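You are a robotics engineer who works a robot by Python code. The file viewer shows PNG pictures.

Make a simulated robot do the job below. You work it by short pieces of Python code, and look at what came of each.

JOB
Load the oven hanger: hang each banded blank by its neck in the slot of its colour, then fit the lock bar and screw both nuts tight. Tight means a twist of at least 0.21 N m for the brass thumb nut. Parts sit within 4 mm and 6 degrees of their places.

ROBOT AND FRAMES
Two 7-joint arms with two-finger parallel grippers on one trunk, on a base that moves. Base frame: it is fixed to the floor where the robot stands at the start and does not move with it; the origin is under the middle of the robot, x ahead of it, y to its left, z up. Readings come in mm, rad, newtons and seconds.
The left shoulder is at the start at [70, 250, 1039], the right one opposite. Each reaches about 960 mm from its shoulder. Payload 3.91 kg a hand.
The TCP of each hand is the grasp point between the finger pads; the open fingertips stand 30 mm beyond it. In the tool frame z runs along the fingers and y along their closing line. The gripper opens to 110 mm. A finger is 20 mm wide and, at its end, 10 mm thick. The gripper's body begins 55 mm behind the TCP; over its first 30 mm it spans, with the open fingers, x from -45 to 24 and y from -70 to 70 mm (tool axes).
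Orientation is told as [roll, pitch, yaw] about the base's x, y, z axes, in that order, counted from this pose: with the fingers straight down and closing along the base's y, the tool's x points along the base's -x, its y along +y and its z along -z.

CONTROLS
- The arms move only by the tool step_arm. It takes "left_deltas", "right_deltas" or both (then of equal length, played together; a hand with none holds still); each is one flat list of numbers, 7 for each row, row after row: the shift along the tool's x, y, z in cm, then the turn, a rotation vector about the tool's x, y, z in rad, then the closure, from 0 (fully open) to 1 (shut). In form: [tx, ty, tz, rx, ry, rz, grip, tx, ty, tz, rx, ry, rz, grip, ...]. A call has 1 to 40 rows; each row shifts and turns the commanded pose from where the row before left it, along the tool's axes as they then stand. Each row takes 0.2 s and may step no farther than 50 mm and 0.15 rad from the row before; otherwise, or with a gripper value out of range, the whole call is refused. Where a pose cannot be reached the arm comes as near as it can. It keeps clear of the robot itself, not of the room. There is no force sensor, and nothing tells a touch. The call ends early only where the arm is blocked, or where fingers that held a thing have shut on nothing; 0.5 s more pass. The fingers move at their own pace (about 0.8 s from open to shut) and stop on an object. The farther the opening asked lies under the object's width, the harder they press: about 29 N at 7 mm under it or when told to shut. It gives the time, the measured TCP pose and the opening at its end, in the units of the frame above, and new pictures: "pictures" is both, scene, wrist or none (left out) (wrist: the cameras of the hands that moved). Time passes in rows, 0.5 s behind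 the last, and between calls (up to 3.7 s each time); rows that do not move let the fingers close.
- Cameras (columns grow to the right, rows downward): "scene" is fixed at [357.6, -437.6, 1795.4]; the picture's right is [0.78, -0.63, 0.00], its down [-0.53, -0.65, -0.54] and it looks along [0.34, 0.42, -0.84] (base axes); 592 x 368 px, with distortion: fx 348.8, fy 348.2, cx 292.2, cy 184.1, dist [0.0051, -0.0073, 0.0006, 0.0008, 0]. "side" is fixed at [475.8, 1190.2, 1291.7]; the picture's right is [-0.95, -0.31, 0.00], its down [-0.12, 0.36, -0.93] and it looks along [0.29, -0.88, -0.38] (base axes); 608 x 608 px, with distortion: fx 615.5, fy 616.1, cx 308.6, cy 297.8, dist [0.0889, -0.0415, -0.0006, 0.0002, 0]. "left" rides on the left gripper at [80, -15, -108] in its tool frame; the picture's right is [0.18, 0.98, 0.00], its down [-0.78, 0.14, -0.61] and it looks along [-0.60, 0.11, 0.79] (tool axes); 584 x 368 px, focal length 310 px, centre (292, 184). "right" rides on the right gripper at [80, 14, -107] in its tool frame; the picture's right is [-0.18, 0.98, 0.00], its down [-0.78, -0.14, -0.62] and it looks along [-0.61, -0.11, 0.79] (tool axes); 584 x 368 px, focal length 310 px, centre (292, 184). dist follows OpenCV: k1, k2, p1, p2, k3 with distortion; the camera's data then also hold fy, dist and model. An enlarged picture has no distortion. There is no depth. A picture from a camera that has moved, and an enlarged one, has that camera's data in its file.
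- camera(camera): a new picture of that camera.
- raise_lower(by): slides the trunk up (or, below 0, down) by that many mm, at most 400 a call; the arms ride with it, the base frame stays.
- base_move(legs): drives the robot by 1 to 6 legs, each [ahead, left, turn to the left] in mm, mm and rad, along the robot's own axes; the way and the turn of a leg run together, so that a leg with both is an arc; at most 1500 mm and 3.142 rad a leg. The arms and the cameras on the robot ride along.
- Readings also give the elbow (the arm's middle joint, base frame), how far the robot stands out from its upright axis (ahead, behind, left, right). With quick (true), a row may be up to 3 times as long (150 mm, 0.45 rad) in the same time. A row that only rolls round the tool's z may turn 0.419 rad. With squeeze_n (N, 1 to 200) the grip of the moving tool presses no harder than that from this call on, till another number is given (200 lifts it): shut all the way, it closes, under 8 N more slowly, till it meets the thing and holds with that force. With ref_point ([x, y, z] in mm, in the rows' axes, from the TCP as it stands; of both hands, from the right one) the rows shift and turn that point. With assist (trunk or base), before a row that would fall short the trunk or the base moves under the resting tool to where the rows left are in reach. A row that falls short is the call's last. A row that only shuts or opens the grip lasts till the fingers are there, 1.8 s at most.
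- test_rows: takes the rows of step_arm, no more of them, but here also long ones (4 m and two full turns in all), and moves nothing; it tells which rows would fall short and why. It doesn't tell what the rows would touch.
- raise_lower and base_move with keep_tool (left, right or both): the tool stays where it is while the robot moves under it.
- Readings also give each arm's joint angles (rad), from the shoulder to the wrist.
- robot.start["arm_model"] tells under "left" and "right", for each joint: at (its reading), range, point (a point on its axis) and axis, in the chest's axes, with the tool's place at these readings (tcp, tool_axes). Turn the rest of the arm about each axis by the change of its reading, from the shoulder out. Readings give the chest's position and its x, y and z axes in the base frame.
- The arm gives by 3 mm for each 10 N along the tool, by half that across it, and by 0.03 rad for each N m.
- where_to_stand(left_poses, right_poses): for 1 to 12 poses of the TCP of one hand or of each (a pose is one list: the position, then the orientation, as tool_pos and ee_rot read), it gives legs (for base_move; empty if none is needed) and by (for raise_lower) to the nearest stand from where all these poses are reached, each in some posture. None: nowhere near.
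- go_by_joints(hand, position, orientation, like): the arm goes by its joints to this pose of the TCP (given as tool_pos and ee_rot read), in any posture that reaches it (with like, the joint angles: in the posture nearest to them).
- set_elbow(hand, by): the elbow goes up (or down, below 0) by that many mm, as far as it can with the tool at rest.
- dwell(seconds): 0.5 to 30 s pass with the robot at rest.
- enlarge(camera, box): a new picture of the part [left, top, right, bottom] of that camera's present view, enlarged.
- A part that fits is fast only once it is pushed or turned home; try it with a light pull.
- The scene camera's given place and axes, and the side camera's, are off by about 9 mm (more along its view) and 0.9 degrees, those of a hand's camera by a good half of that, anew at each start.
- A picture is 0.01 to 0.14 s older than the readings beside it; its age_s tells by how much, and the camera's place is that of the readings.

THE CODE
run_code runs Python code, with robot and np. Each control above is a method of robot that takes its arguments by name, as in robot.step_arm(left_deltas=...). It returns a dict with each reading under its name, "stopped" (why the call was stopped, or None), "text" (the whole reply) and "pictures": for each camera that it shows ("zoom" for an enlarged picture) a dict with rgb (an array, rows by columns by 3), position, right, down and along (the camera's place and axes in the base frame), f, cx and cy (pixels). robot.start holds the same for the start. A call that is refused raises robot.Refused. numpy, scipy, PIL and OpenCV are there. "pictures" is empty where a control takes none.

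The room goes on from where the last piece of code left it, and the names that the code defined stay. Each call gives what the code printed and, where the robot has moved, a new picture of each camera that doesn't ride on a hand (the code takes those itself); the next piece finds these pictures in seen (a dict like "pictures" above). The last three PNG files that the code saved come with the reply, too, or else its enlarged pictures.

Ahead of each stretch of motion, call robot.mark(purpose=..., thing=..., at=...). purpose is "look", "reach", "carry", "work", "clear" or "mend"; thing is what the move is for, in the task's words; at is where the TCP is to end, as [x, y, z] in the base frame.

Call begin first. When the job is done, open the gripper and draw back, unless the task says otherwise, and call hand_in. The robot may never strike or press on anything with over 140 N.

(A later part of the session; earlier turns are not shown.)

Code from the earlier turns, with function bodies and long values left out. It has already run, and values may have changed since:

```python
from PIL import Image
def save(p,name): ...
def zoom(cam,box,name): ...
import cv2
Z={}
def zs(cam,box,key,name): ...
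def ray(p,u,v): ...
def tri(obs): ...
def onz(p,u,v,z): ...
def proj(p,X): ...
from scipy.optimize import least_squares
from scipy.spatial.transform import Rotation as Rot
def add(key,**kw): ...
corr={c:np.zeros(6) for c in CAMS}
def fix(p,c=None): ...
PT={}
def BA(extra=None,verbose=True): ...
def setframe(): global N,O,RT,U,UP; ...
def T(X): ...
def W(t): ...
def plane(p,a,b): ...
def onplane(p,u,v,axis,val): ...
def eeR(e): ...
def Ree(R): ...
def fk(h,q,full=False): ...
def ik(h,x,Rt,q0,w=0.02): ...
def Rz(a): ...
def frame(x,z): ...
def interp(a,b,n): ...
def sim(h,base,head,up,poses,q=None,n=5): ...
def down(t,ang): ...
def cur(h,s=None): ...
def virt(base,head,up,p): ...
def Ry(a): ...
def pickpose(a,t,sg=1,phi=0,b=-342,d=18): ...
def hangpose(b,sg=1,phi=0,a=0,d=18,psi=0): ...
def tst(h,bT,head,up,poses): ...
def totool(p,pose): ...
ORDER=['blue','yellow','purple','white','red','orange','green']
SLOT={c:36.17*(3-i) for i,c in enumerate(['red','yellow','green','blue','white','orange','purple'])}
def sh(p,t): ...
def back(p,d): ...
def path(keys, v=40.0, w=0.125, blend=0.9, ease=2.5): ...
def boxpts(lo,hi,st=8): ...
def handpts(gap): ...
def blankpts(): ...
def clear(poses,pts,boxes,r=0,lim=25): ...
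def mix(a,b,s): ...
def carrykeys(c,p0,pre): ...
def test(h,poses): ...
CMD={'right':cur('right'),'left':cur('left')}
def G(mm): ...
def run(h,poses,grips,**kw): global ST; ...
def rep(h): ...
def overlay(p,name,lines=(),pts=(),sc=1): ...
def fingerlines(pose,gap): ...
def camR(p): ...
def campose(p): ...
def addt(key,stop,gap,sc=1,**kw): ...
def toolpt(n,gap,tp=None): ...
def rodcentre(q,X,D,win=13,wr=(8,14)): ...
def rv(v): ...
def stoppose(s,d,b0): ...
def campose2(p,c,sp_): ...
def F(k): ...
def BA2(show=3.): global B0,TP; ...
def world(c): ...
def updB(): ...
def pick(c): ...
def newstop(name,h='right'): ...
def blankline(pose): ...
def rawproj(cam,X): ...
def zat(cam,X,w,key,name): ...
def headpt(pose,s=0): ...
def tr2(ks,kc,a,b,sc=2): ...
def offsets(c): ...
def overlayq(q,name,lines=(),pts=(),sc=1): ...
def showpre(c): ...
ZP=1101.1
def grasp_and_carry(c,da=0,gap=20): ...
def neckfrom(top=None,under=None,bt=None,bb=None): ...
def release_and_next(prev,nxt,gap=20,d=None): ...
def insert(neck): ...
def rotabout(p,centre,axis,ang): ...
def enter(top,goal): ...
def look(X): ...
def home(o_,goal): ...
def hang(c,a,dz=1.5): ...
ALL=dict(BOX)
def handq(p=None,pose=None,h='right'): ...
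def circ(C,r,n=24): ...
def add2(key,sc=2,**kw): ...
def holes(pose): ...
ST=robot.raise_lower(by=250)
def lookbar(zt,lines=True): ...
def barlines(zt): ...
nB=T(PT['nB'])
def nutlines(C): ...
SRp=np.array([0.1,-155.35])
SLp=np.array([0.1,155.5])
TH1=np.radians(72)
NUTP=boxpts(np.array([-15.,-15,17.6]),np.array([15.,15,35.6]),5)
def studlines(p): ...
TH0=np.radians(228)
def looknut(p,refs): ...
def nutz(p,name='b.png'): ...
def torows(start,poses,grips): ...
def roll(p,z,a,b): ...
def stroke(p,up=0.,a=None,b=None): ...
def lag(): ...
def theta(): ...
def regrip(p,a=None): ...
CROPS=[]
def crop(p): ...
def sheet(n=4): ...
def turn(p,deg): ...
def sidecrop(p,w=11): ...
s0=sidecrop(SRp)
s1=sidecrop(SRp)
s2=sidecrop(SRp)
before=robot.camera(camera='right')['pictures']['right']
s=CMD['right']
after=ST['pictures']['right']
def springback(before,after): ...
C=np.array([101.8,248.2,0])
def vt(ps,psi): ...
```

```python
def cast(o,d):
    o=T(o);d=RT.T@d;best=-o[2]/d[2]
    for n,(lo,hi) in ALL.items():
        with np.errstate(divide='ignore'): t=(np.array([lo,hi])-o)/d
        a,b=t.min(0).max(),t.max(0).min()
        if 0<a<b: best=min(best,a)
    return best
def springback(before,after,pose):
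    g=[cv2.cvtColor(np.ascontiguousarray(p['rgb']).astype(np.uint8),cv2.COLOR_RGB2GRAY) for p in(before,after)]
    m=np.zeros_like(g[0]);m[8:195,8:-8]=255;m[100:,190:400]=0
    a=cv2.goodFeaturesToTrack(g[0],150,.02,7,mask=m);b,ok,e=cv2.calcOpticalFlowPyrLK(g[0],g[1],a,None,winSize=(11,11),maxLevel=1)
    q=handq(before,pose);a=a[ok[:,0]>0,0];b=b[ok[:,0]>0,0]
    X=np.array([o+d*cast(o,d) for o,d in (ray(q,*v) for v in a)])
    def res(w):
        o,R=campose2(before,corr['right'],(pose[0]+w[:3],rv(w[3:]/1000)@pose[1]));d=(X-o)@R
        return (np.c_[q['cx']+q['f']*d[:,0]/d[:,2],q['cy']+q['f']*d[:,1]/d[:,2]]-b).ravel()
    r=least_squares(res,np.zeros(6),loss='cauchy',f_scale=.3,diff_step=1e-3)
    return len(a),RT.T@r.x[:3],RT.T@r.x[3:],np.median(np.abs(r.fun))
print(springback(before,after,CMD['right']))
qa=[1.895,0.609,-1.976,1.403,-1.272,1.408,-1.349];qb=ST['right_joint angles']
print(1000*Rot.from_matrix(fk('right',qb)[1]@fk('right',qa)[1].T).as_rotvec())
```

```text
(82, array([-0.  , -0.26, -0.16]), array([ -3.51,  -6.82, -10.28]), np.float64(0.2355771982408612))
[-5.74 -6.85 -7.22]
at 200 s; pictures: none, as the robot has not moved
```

```python
ALL.pop('nA');ALL['nutR']=([-14.5,-170,1109],[14.5,-141,1128])
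s=CMD['right']
P=path([s,(*sh(s,[0,0,32]),16.),down([-85,-140,1172],np.radians(160))],ease=2)
print(len(P),clear(P[2:],handpts(34),ALL),test('right',P))
run('right',P,[G(34)]*4+[G(40)]*(len(P)-4))
robot.mark(purpose='reach',thing='brass thumb nut',at=W([nB[0],nB[1],737]).tolist())
ST=robot.base_move(legs=[[0,0,0.22]]);print(ST['text'])
p=robot.camera(camera='right')['pictures']['right'];p['cam']='right'
a_,b_=cur('right'),campose(p)
CMD['right']=((a_[0]+b_[0])/2,Rot.from_matrix([a_[1],b_[1]]).mean().as_matrix());CMD['left']=cur('left')
print(T(CMD['right'][0]),np.degrees(theta()),T(cur('left')[0]))
overlayq(handq(p),'a.png',studlines(SLp)+nutlines(PT['nB']),[W([0,SLOT[d],ZP+14]) for d in ORDER],2)
```

```text
8 {'wall': (13.4, 0), 'board': (15.9, 0), 'sR': (15.9, 0), 'nutR': (13.0, 0)} every row is in reach
t 201.9 stopped None T [ -85.8  -140.91 1169.7 ] err [-0.8  -0.91 -2.3 ] rot err mrad [ 1.36 -7.95 -2.  ] gap 39.6 q [1.969, 0.661, -1.936, 1.684, -1.283, 1.426, -1.51] chest z 1288.4
  cam err [-1.96 -0.4  -1.9 ]
["right joints allow a turn about the tool's z of: [4.712, -1.396]"]
time_s: 203.6
left_tool_pos: [694.2, 628.0, 1409.2]
left_ee_rot: [0.0, 0.001, 0.227]
left_finger_gap: 110.1
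left_joint angles: [2.011, 0.538, -1.471, 1.164, -1.333, 2.011, -2.442]
left_elbow: [384.2, 758.8, 1443.2]
right_tool_pos: [742.8, 193.7, 1170.4]
right_ee_rot: [0.001, -0.004, -0.465]
right_finger_gap: 39.6
right_joint angles: [1.969, 0.661, -1.934, 1.682, -1.281, 1.426, -1.508]
right_elbow: [577.6, -139.1, 1407.0]
trunk travel left (down, up): [-723.0, 217.0]
robot x, y, heading: [105.6, 242.9, 0.226]
stands out: [721.0, 290.0, 515.0, 563.0]
chest position: [108.0, 247.8, 1286.8]
chest axes: [[0.9747, 0.2235, -0.0044], [-0.2235, 0.9747, -0.0005], [0.0042, 0.0015, 1.0]]
[-105.52   -0.75 1170.41] 172.31333236084166 [-292.19  394.82 1409.2 ]
at 204 s; pictures: scene, side, a.png
```

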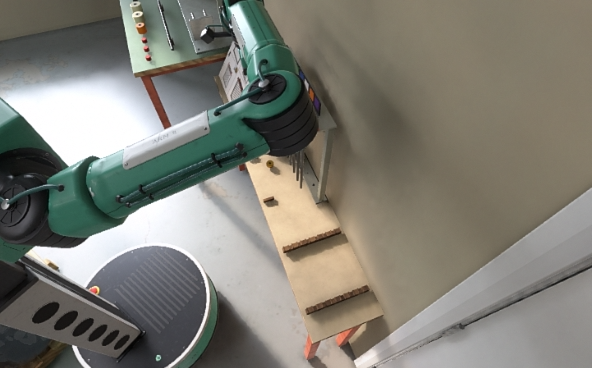

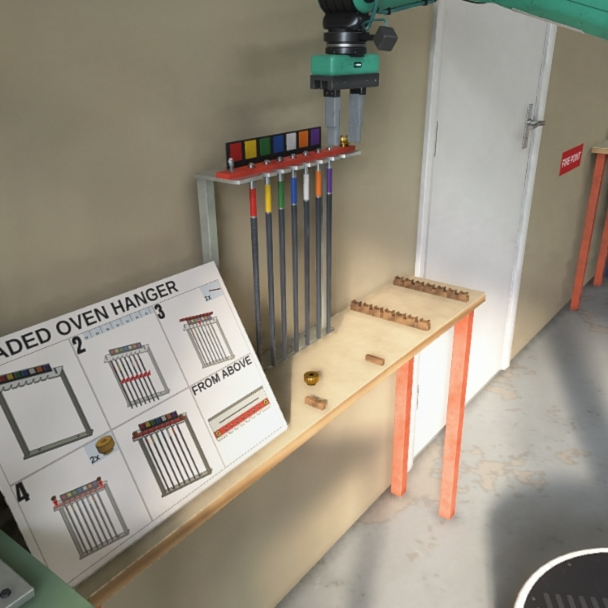

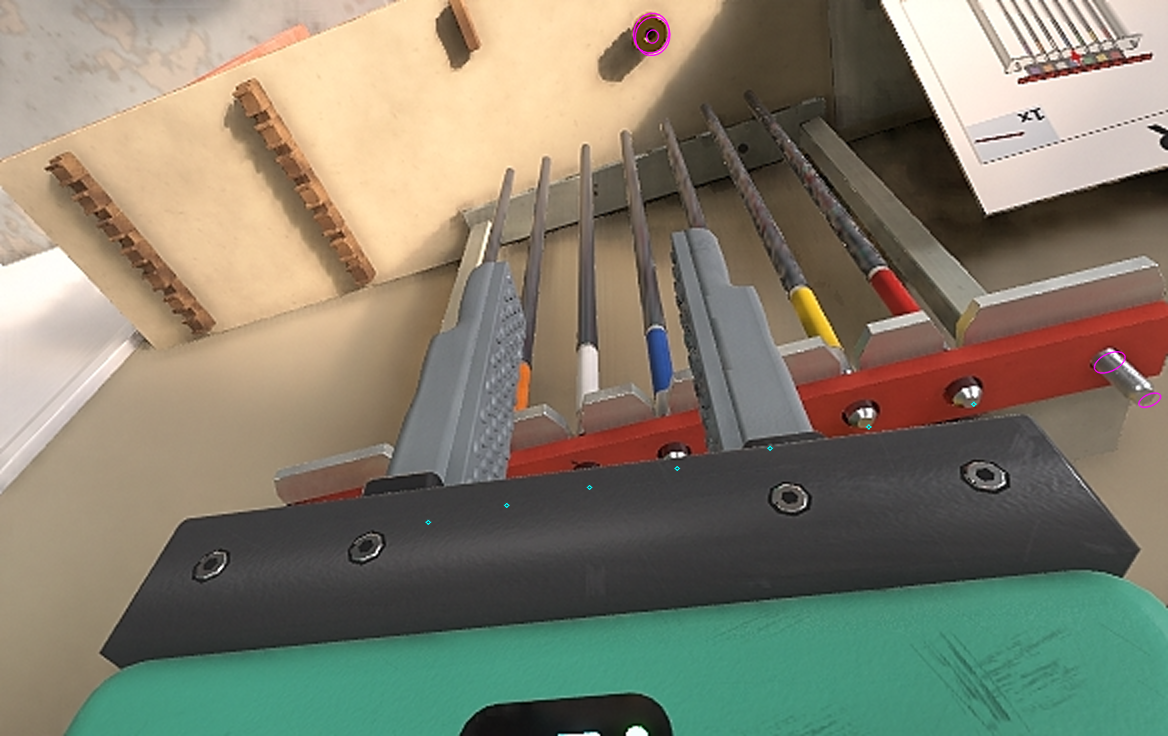

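```python
CMD['right']=sh(CMD['right'],[1.0,0.3,0])
s=CMD['right'];pn=down([nB[0],nB[1],737],np.pi)
P=path([s,(W([-105,nB[1],860]),pn[1]),back(pn,60),(*back(pn,25),20.)])
cl=clear(P,handpts(40),ALL);tx=test('right',P+[pn]);print(len(P),cl,tx)
assert tx.startswith('every') and all(v[0]>5 for v in cl.values())
run('right',P,G(40))
zs('right',[247,75,347,175],'Rz','a.png');overlayq(handq(Z['Rz']),'a.png',nutlines(PT['nB']),[],2)
print(2*proj(handq(Z['Rz']),PT['nB']))
```

```text
14 {'plate': (23.6, 8), 'blue': (14.0, 11), 'yellow': (14.0, 11), 'red': (19.0, 11), 'green': (14.0, 11), 'nB': (13.9, 13)} every row is in reach
t 206.7 stopped None T [-68.69  41.89 762.5 ] err [-1.18 -0.25  0.5 ] rot err mrad [-1.   -3.    0.92] gap 39.6 q [1.299, 0.351, -2.073, 1.07, -1.529, 0.923, -1.813] chest z 1286.6
  cam err [ 0.1  -1.68  1.1 ]
["right joints allow a turn about the tool's z of: [4.887, -1.047]"]
[582.62 392.75]
at 207 s; pictures: scene, side, a.png
```

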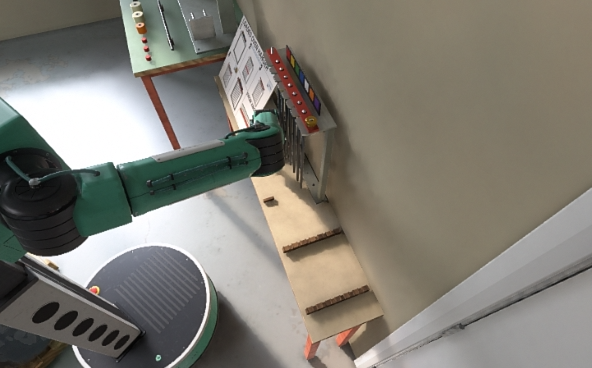

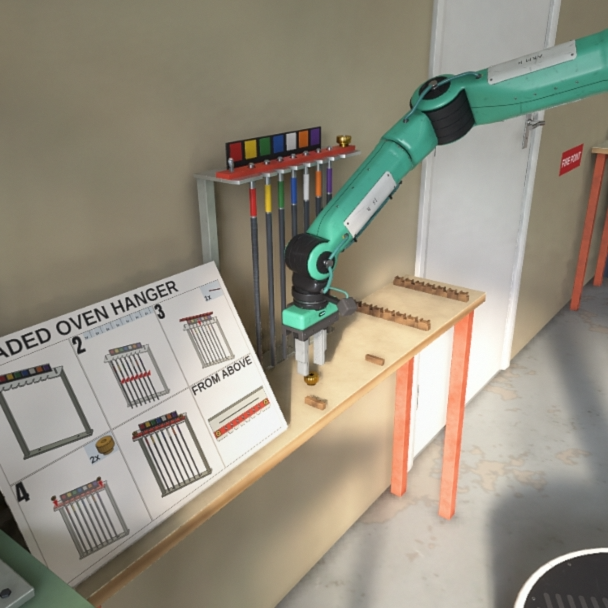

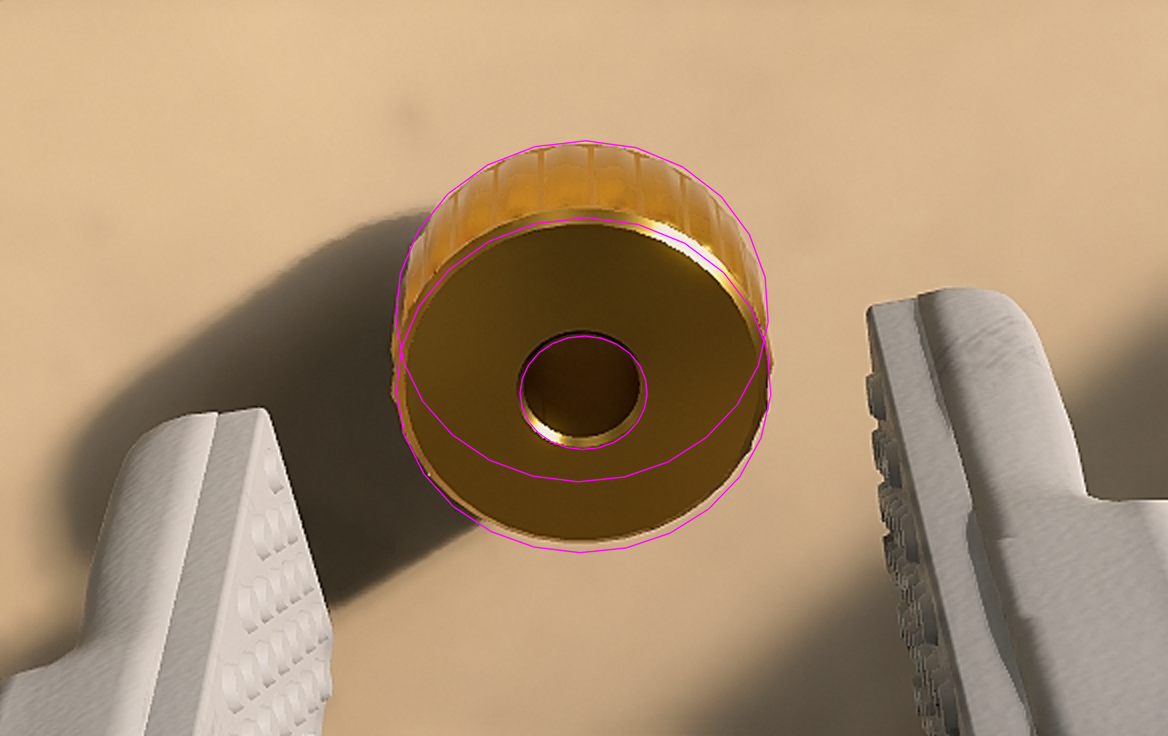

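```python
CMD['right']=sh(CMD['right'],[0.3,0,0.3])
P=path([CMD['right'],(*back(pn,16),12.),(*pn,12.)],ease=1.2)
run('right',P+[pn,pn],[G(40)]*(len(P)+1)+[1.])
assert 26<ST['right_finger_gap']<31
ALL.pop('nB')
pa=down([*SLp,1129.3+35.6+5],TH0)
P=path([pn,(*sh(pn,[-2,0,25]),20.),down([-105,48,830],np.radians(183)),down([-105,110,1120],np.radians(208)),down([-65,145,1188],np.radians(220)),(*down([-2,SLp[1],1190],TH0),30.),(*pa,9.)])
cl=clear(P,handpts(27),ALL);cl2=clear(P[3:],NUTP,ALL);tx=test('right',P);print(len(P),cl,cl2,tx)
assert tx.startswith('every') and all(v[0]>4 for v in list(cl.values())+list(cl2.values()))
robot.mark(purpose='carry',thing='brass thumb nut',at=W([*SLp,1150]).tolist())
run('right',P,1.)
def lookL():
    zs('right',[222,55,382,185],'Rz','a.png');overlayq(handq(Z['Rz']),'a.png',nutlines(CMD['right'][0]-UP*17.6)[:1]+[circ(W([*SLp,1109.5]),4)],[W([0,108.4,1115.2])],2)
    zat('side',W([*SLp,1130]),50,'Sx','b.png');overlay(Z['Sx'],'b.png',[[W([*SLp,1100]),W([*SLp,1200])]],[W([*SLp,z]) for z in (1110,1120,1130,1140)],1)
print(nutz(SLp));lookL()
```

```text
t 208.2 stopped None T [-67.74  41.26 736.  ] err [-0.23 -0.88 -1.  ] rot err mrad [-1.   -1.    0.92] gap 26.6 q [1.246, 0.321, -2.066, 0.995, -1.525, 0.902, -1.848] chest z 1286.6
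  cam err [-0.61  0.09 -0.2 ]
["right joints allow a turn about the tool's z of: [4.887, -1.047]"]
20 {'table': (8.0, 0), 'blue': (14.2, 0), 'yellow': (14.2, 0), 'red': (19.1, 0), 'green': (14.2, 0), 'plate': (18.1, 6), 'wall': (12.1, 19), 'board': (19.2, 19), 'sL': (12.6, 19)} {'sL': (4.6, 16), 'bar': (24.8, 16)} every row is in reach
t 212.5 stopped None T [   1.7   154.25 1169.3 ] err [ 1.6  -1.25 -0.6 ] rot err mrad [ 1.04 -6.32  1.15] gap 26.6 q [1.773, 0.199, -1.82, 0.819, -1.292, 1.548, -2.833] chest z 1286.7
  cam err [-0.27 -1.92 -0.3 ]
["right joints allow a turn about the tool's z of: [5.934, -0.175]"]
(1134.39, 13.98, 47.9)
at 213 s; pictures: scene, side, a.png, b.png
```

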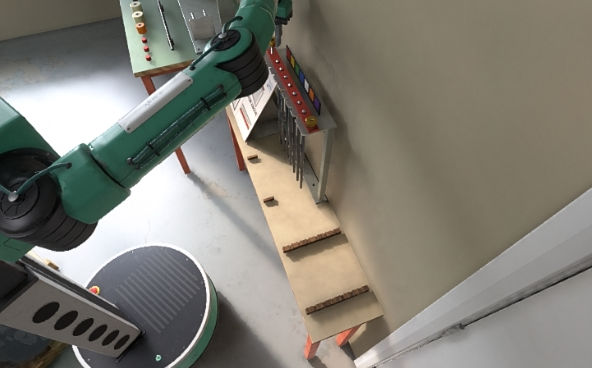

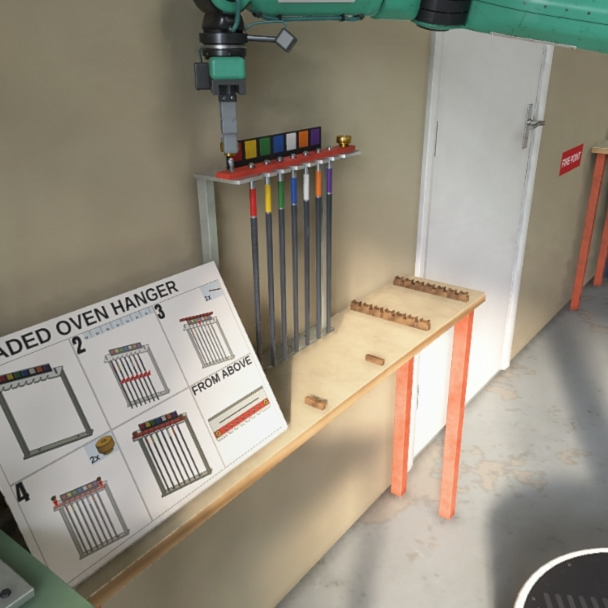

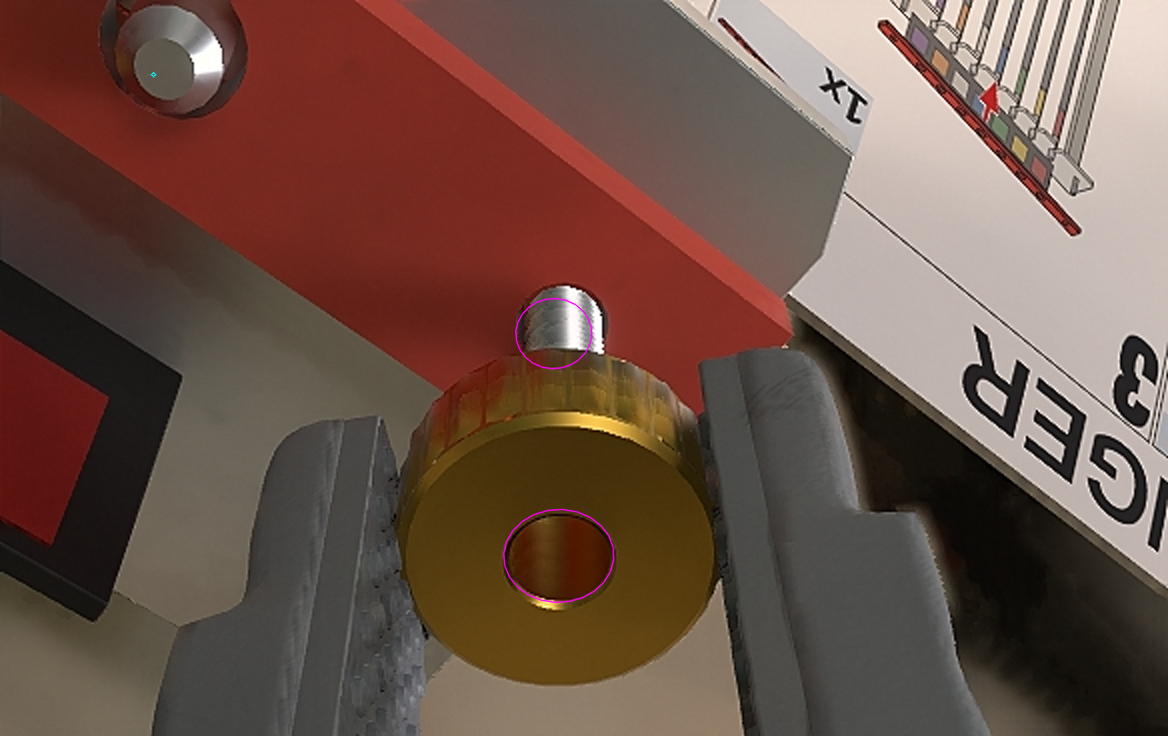

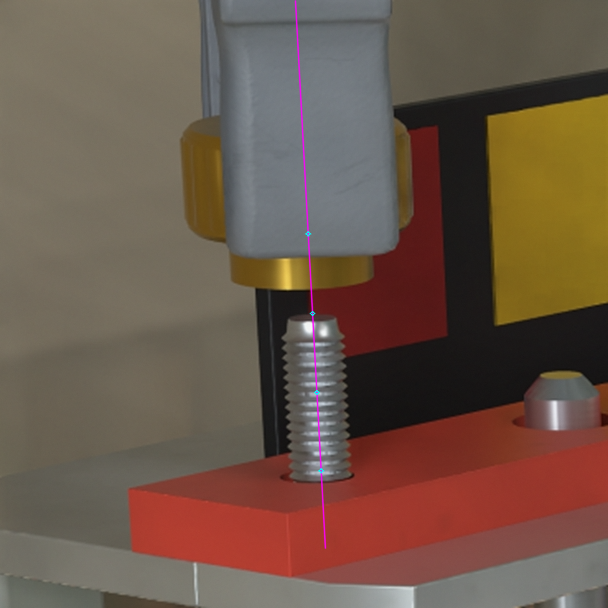

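```python
def nutz(p,name='b.png'):
    zat('side',W([*p,1130]),40 if p[1]<0 else 50,'Sx',name);q=F('Sx')
    hsv=cv2.cvtColor(np.ascontiguousarray(q['rgb']).astype(np.uint8),cv2.COLOR_RGB2HSV)
    m=(hsv[...,0]>=14)&(hsv[...,0]<=32)&(hsv[...,1]>140);m[:,450:]=False
    m=cv2.morphologyEx(m.astype(np.uint8),cv2.MORPH_OPEN,np.ones((3,3),np.uint8))>0
    u=int(proj(q,W([*p,1120]))[0])
    rows=[np.where(m[:,j])[0].max() for j in list(range(u-45,u-35))+list(range(u+35,u+45)) if m[:,j].any()]
    v=np.median(rows)+1
    o,d=ray(q,u,v);dist=np.linalg.norm((W([*p,0])-o)[:2])-7.5
    z=o[2]+d[2]*dist/np.linalg.norm(d[:2])
    cols=np.where(m[int(v)-16])[0];uc=(cols.min()+cols.max()+1)/2
    k=q['f']/((W([*p,z])-o)@q['along'])
    return round(float(z),2),round(float((uc-proj(q,W([*p,z]))[0])/k),2),round(float((cols.max()-cols.min()+1)/k),1)
s=sh(CMD['right'],[1.2,0,0.1]);CMD['right']=rotabout(s,s[0]-UP*35.6,U,-0.003)
run('right',[down([*SLp,1129.3+35.6+z],TH0) for z in (3.2,1.3)],1.)
print(nutz(SLp));lookL()
```

```text
t 213.2 stopped None T [  -0.4   155.75 1165.  ] err [-0.5   0.25 -1.2 ] rot err mrad [ 2.08  0.82 -0.84] gap 26.6 q [1.768, 0.201, -1.819, 0.82, -1.288, 1.546, -2.831] chest z 1286.7
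  cam err [-0.21 -1.79  0.2 ]
["right joints allow a turn about the tool's z of: [5.934, -0.175]"]
(1130.71, 0.03, 17.6)
at 213 s; pictures: scene, side, a.png, b.png
```

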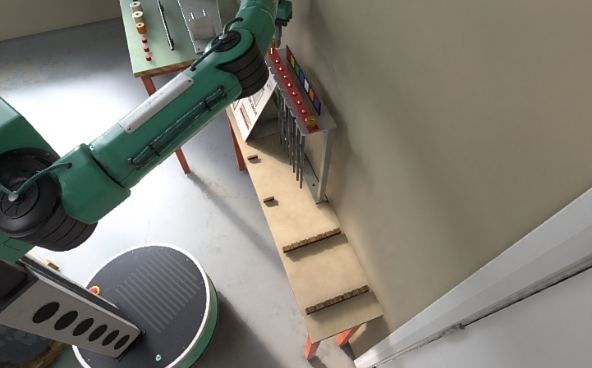

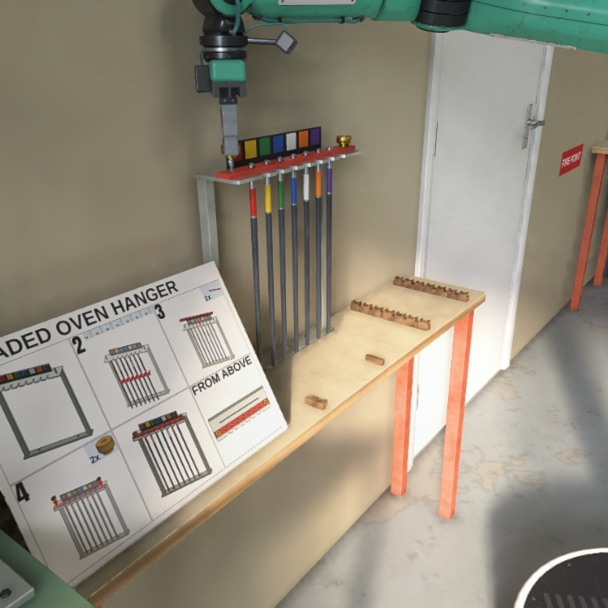

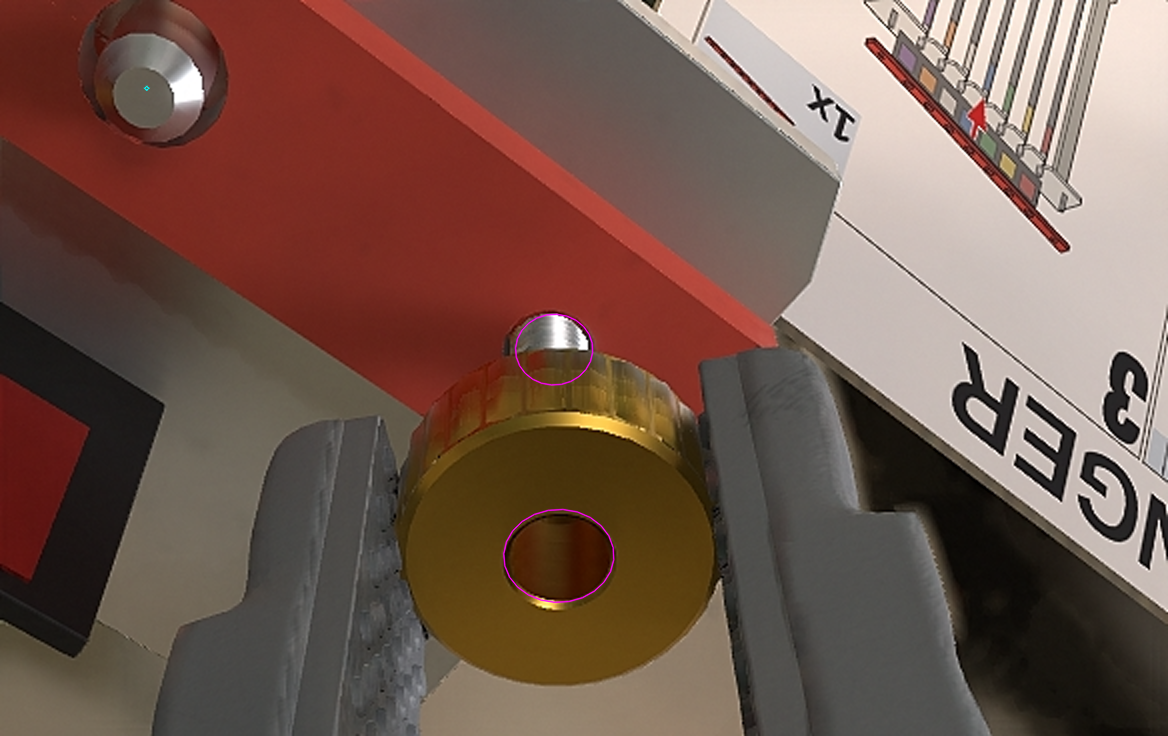

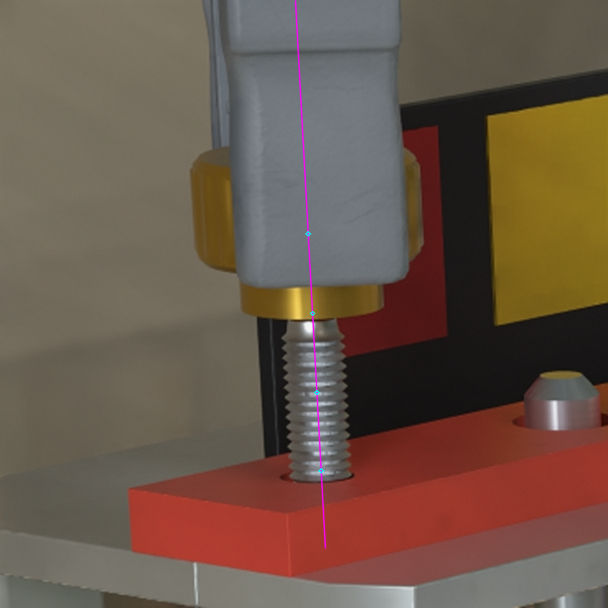

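```python
run('right',[down([*SLp,1129.3+35.6+z],TH0) for z in (-.5,-2.5,-4.5)],1.)
m=nutz(SLp);print(m);assert abs(m[0]-1124.8)<1.2
run('right',[down([*SLp,35.6+z],TH0) for z in (1122,1119,1116,1114,1112.2)],1.)
m=nutz(SLp);print(m);assert abs(m[0]-1114.4)<.8
robot.mark(purpose='work',thing='brass thumb nut',at=W([*SLp,1145]).tolist())
P=roll(SLp,CMD['right'][0][2],TH0,TH1);cl=clear(P,handpts(34),{k:v for k,v in ALL.items() if k!='sL'});tx=test('right',P);print(cl,tx)
assert tx.startswith('every') and all(v[0]>5 for v in cl.values())
run('right',P,1.)
print(nutz(SLp),lag());lookL()
```

```text
t 214.1 stopped None T [  -1.28  154.92 1158.4 ] err [-1.38 -0.58 -2.  ] rot err mrad [ 2.08  0.82 -0.84] gap 26.6 q [1.759, 0.201, -1.82, 0.826, -1.292, 1.538, -2.827] chest z 1286.7
  cam err [-0.53 -0.85 -0.1 ]
["right joints allow a turn about the tool's z of: [5.934, -0.175]"]
(1123.69, -0.04, 17.5)
t 215.4 stopped None T [  -0.64  153.66 1149.1 ] err [-0.74 -1.84  1.3 ] rot err mrad [ 2.23 -2.01 -0.84] gap 26.6 q [1.747, 0.202, -1.822, 0.829, -1.3, 1.524, -2.826] chest z 1287.4
  cam err [-0.56 -1.7   2.2 ]
["right joints allow a turn about the tool's z of: [5.934, -0.175]"]
(1114.16, -0.31, 17.3)
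{'wall': (8.2, 7), 'plate': (16.1, 7), 'board': (9.2, 0), 'bar': (8.3, 7), 'red': (13.1, 1)} every row is in reach
t 217.4 stopped None T [  -0.33  154.3  1148.6 ] err [-0.43 -1.2   0.8 ] rot err mrad [ 2.23 -2.83 -2.13] gap 26.6 q [1.813, 0.183, -1.998, 0.836, -1.14, 1.45, -0.122] chest z 1287.8
  cam err [ 0.93 -1.86  2.5 ]
["right joints allow a turn about the tool's z of: [3.316, -2.793]"]
(1113.59, -0.27, 17.2) [-2.1, -0.7]
at 217 s; pictures: scene, side, a.png, b.png
```

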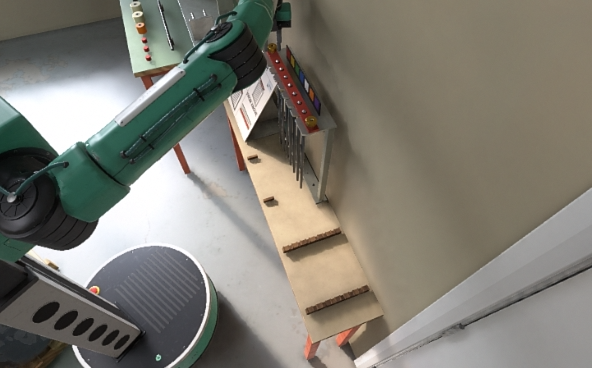

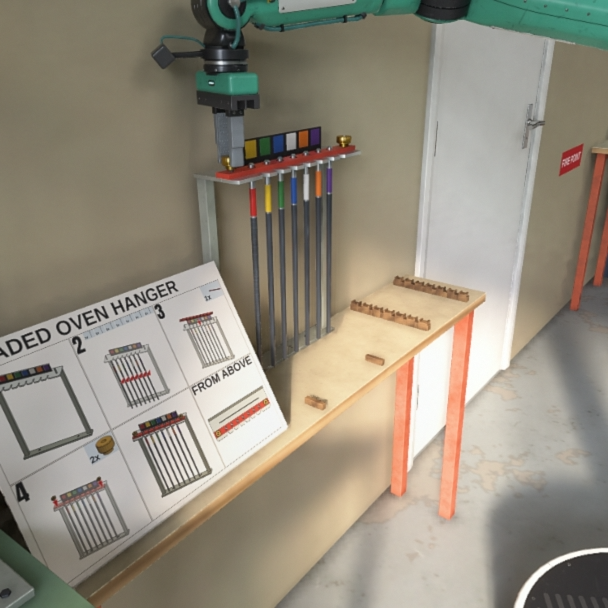

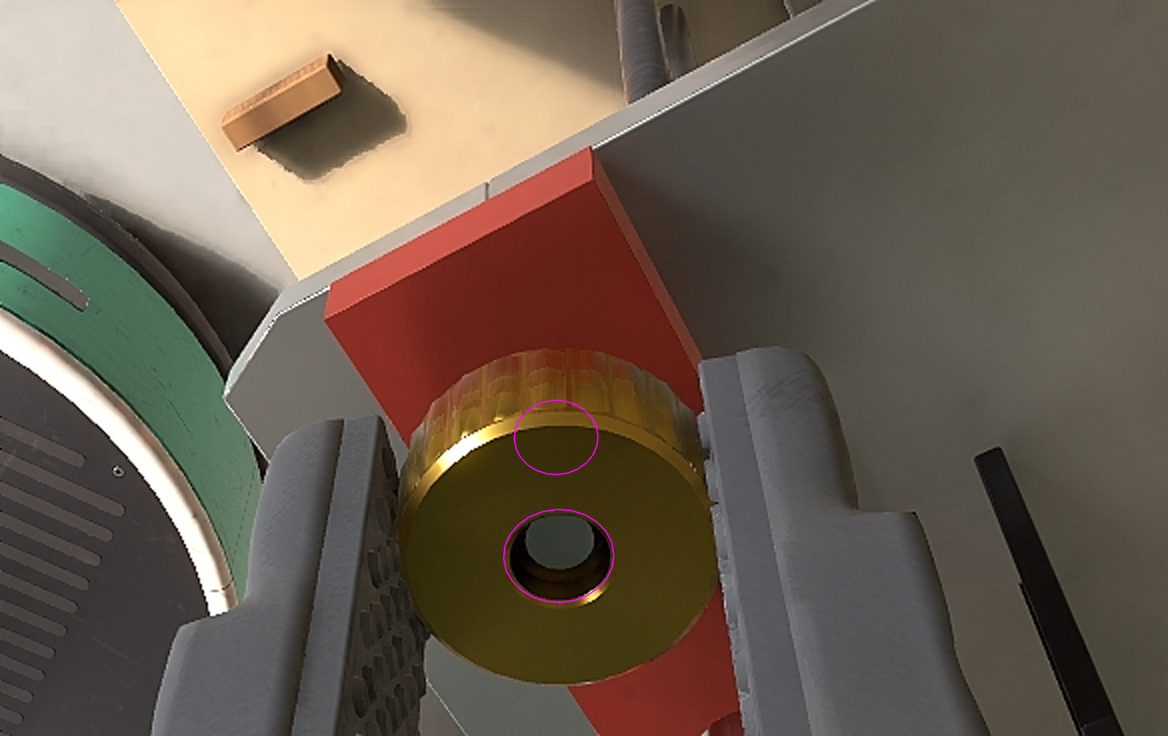

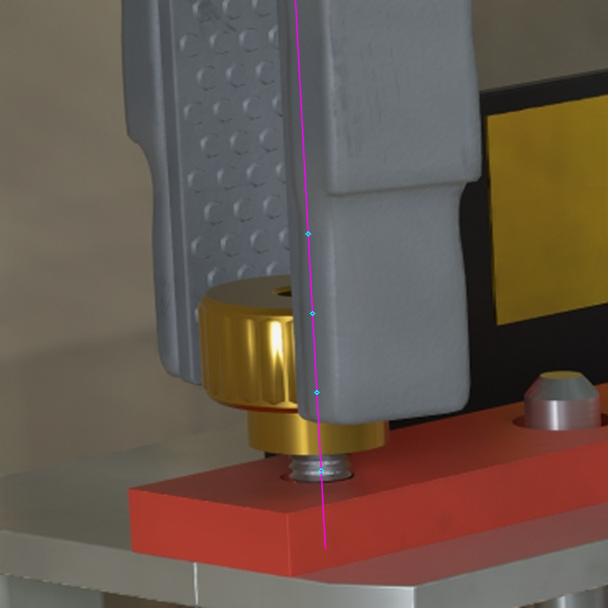

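```python
zp=1113.59
for i in range(8):
    stroke(SLp,1.2 if i==0 else 0);m=nutz(SLp);print('>>>',m,round(zp-m[0],2),lag())
    if not .3<zp-m[0]<.8: break
    zp=m[0]
lookL()
```

```text
t 222.4 stopped None T [  -0.93  154.51 1146.6 ] err [-1.03 -0.99 -1.86] rot err mrad [ 1.93 -3.78 -0.13] gap 27.0 q [1.81, 0.183, -1.991, 0.838, -1.148, 1.452, -0.12] chest z 1287.6
  cam err [ 0.77 -1.07  1.14]
["right joints allow a turn about the tool's z of: [3.316, -2.793]"]
>>> (1113.09, -0.24, 17.3) 0.5 [-0.1, 0.8]
t 227.4 stopped None T [  -0.93  154.2  1146.6 ] err [-1.03 -1.3  -1.32] rot err mrad [ 0.33 -2.21 -4.13] gap 26.4 q [1.817, 0.176, -2.014, 0.829, -1.126, 1.449, -0.126] chest z 1287.7
  cam err [ 1.36 -0.66  0.98]
["right joints allow a turn about the tool's z of: [3.316, -2.793]"]
>>> (1112.58, -0.33, 17.2) 0.51 [-4.1, -3.4]
t 232.5 stopped None T [  -0.08  155.44 1146.8 ] err [-0.18 -0.06 -0.57] rot err mrad [ 0.64 -1.26 -2.13] gap 27.0 q [1.812, 0.182, -1.998, 0.838, -1.141, 1.45, -0.122] chest z 1288.8
  cam err [ 1.63 -1.73 -0.27]
["right joints allow a turn about the tool's z of: [3.316, -2.793]"]
>>> (1111.95, -0.3, 17.3) 0.63 [-2.1, -0.7]
t 237.5 stopped None T [  -0.27  155.06 1146.8 ] err [-0.37 -0.44 -0.03] rot err mrad [-4.42 -0.66 -3.12] gap 27.1 q [1.808, 0.175, -2.004, 0.822, -1.136, 1.456, -0.127] chest z 1287.8
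  cam err [ 1.3  -1.1   1.07]
["right joints allow a turn about the tool's z of: [3.316, -2.793]"]
>>> (1111.44, -0.39, 17.2) 0.51 [-3.1, -2.8]
t 242.5 stopped None T [   0.59  155.03 1146.4 ] err [ 0.49 -0.47  0.11] rot err mrad [ 1.57  1.59 -0.12] gap 26.7 q [1.805, 0.182, -1.986, 0.833, -1.15, 1.457, -0.122] chest z 1288.0
  cam err [ 1.05 -1.61  0.11]
["right joints allow a turn about the tool's z of: [3.316, -2.793]"]
>>> (1110.93, -0.36, 17.1) 0.51 [-0.1, -0.8]
t 247.3 stopped None T [  -0.62  155.15 1145.7 ] err [-0.72 -0.35 -0.05] rot err mrad [ 0.02 -3.16 -1.13] gap 26.7 q [1.81, 0.176, -2.005, 0.826, -1.134, 1.45, -0.129] chest z 1287.7
  cam err [ 0.25 -0.19  1.05]
["right joints allow a turn about the tool's z of: [3.316, -2.793]"]
>>> (1110.42, -0.38, 17.1) 0.51 [-1.1, 1.1]
t 252.4 stopped None T [   0.05  154.74 1143.9 ] err [-0.05 -0.76 -1.31] rot err mrad [ 1.57  1.59 -2.12] gap 26.5 q [1.801, 0.182, -1.988, 0.827, -1.15, 1.454, -0.124] chest z 1287.3
  cam err [ 2.45 -2.29 -0.01]
["right joints allow a turn about the tool's z of: [3.316, -2.793]"]
>>> (1109.85, -0.48, 17.0) 0.57 [-2.1, -1.8]
t 257.5 stopped None T [  -0.94  155.46 1144.  ] err [-1.04 -0.04 -0.67] rot err mrad [-0.29 -4.11 -4.13] gap 27.2 q [1.81, 0.175, -2.012, 0.827, -1.129, 1.445, -0.122] chest z 1286.8
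  cam err [ 2.76 -1.66  0.03]
["right joints allow a turn about the tool's z of: [3.316, -2.793]"]
>>> (1109.53, -0.56, 16.8) 0.32 [-4.1, -5.8]
at 258 s; pictures: scene, side, a.png, b.png
```

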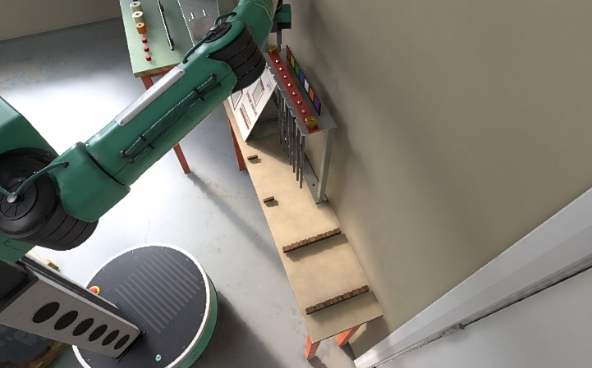

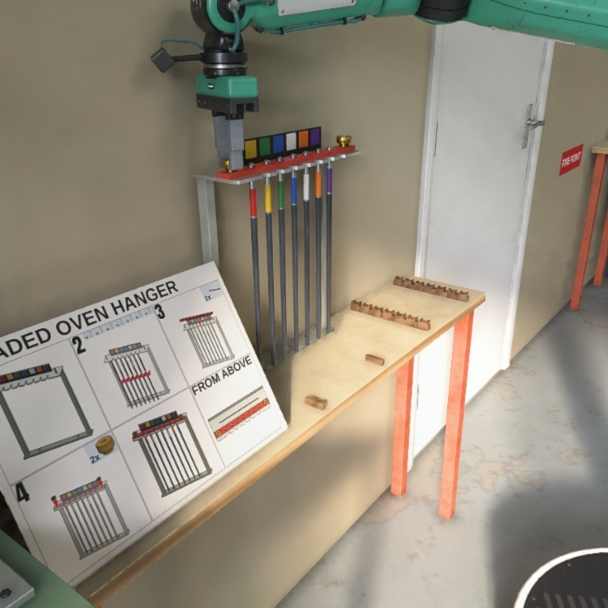

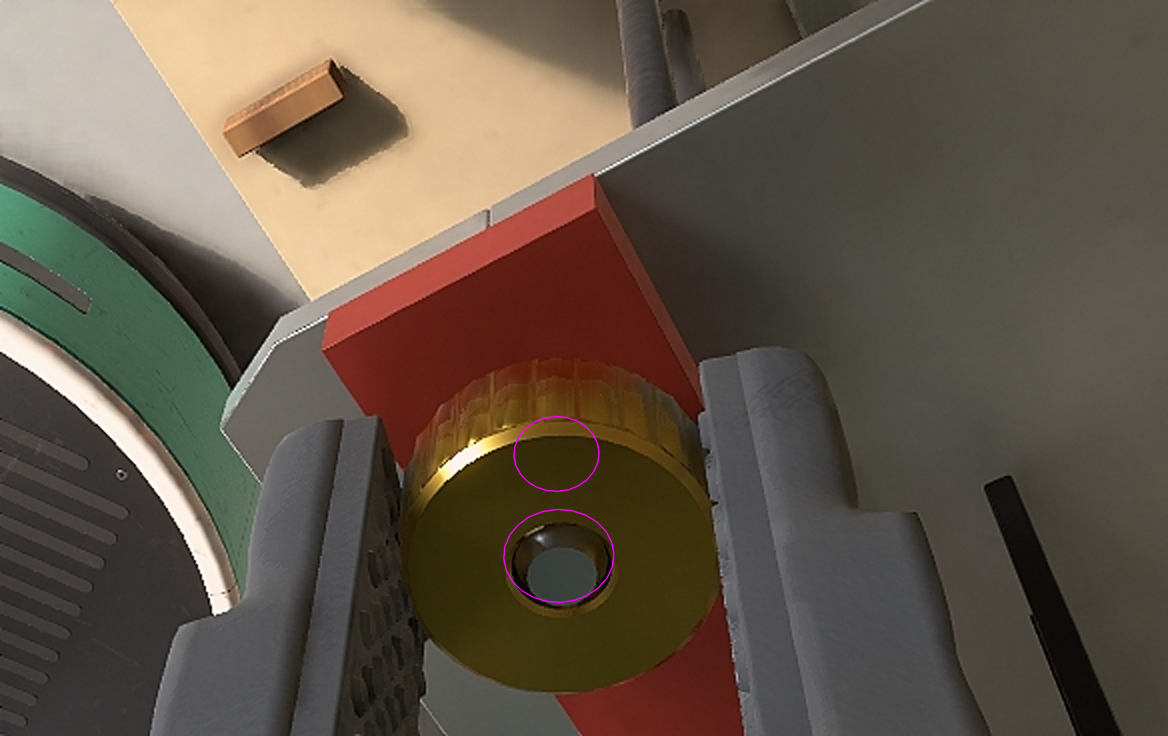

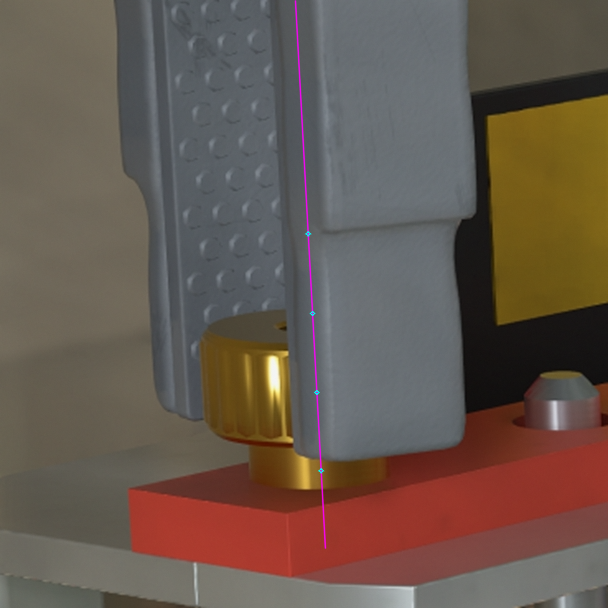

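```python
regrip(SLp);CROPS.clear();crop(SLp)
turn(SLp,82);s1=sidecrop(SLp,14)
turn(SLp,9);s2=sidecrop(SLp,14)
sheet(3);Image.fromarray(np.vstack([s1[180:450],s2[180:450]])).save('b.png')
```

```text
t 260.7 stopped None T [  -1.27  153.97 1144.2 ] err [-1.37 -1.53 -0.47] rot err mrad [-4.16 -1.64  2.17] gap 26.8 q [1.737, 0.204, -1.813, 0.834, -1.316, 1.525, -2.82] chest z 1287.1
  cam err [-2.14 -1.71  1.43]
["right joints allow a turn about the tool's z of: [5.934, -0.175]"]
t 262.8 stopped None T [  -2.08  156.66 1143.5 ] err [-2.18  1.16 -1.17] rot err mrad [ 3.33  4.99 10.33] gap 27.3 q [1.766, 0.194, -1.895, 0.831, -1.232, 1.491, -1.412] chest z 1288.9
  cam err [-0.42 -0.94 -0.07]
["right joints allow a turn about the tool's z of: [4.538, -1.571]"]
>>> theta 146 lag [10.3, 12.4]
t 263.4 stopped None T [  -0.4   155.44 1144.5 ] err [-0.5  -0.06 -0.17] rot err mrad [2.62 5.76 4.42] gap 27.3 q [1.77, 0.194, -1.902, 0.829, -1.227, 1.489, -1.248] chest z 1288.9
  cam err [-1.17 -0.79  1.83]
["right joints allow a turn about the tool's z of: [4.363, -1.745]"]
>>> theta 137 lag [4.4, 2.3]
at 263 s; pictures: scene, side, a.png, b.png
```

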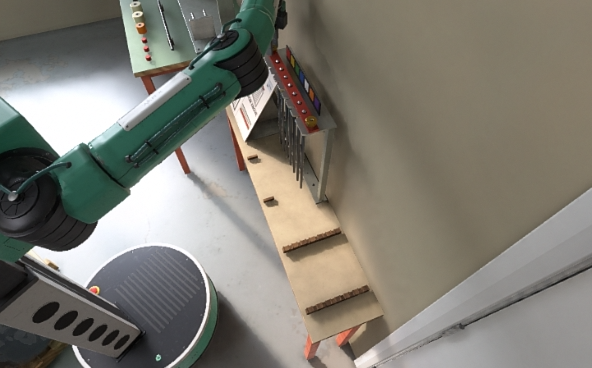

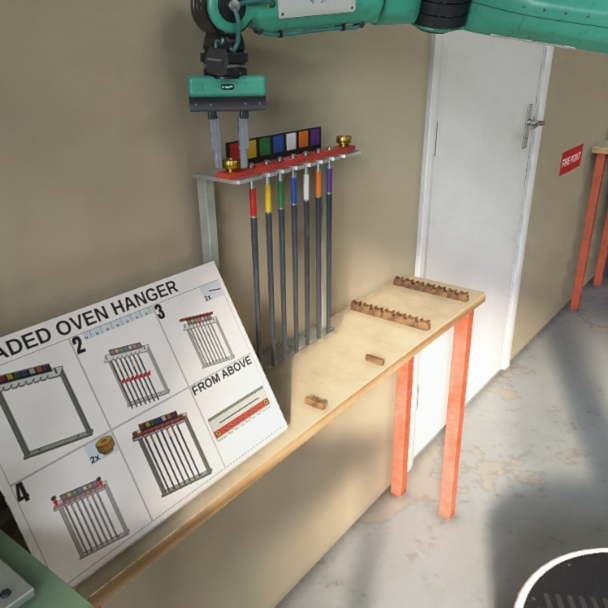

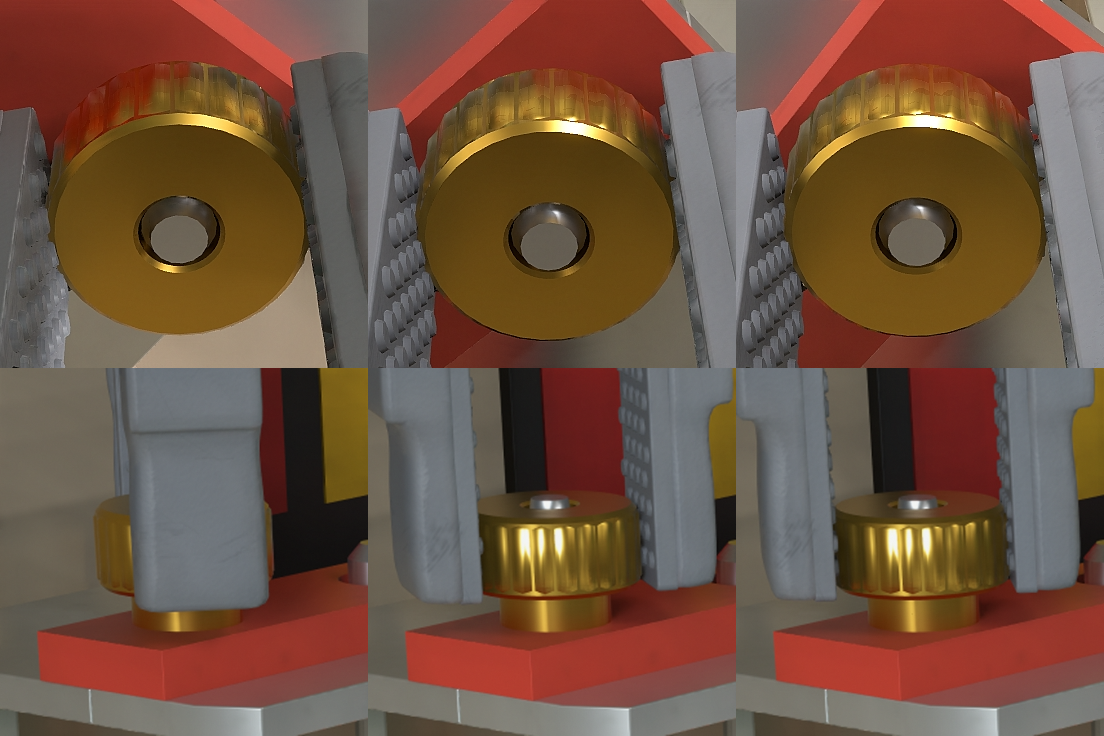

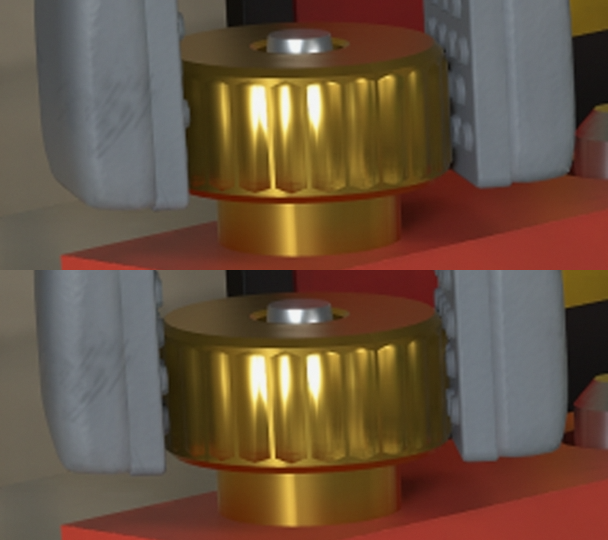

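```python
ALL['nutL']=([-14.5,141,1109],[14.5,170,1128])
s=CMD['right'];e=down([-190,110,1230],theta())
P=path([s,(*sh(s,[0,0,35]),16.),e],ease=2)
tx=test('right',P);print(len(P),tx,clear(P[2:6],handpts(34),ALL),clear(P[6:],handpts(110),ALL));assert tx.startswith('every')
robot.mark(purpose='clear',thing='brass thumb nut',at=e[0].tolist())
run('right',[s]+P,[G(34)]*7+[0.]*(len(P)-6))
zs('side',[190,110,370,230],'F1','a.png');overlay(Z['F1'],'a.png',[],[],2)
zs('side',[150,110,470,430],'F2','b.png')
zs('scene',[245,35,345,145],'F3','c.png');overlay(Z['F3'],'c.png',[],[],2)
```

```text
10 every row is in reach {'wall': (13.0, 0), 'sL': (16.6, 0), 'nutL': (14.8, 0)} {}
t 266.1 stopped None T [-191.25  108.69 1229.3 ] err [-1.25 -1.31 -0.7 ] rot err mrad [-2.14  0.63  0.41] gap 110.0 q [2.032, 0.377, -1.862, 1.578, -1.147, 1.468, -0.721] chest z 1289.7
  cam err [-0.11 -2.69  0.1 ]
["right joints allow a turn about the tool's z of: [4.014, -2.269]"]
at 266 s; pictures: scene, side, a.png, b.png, c.png
```

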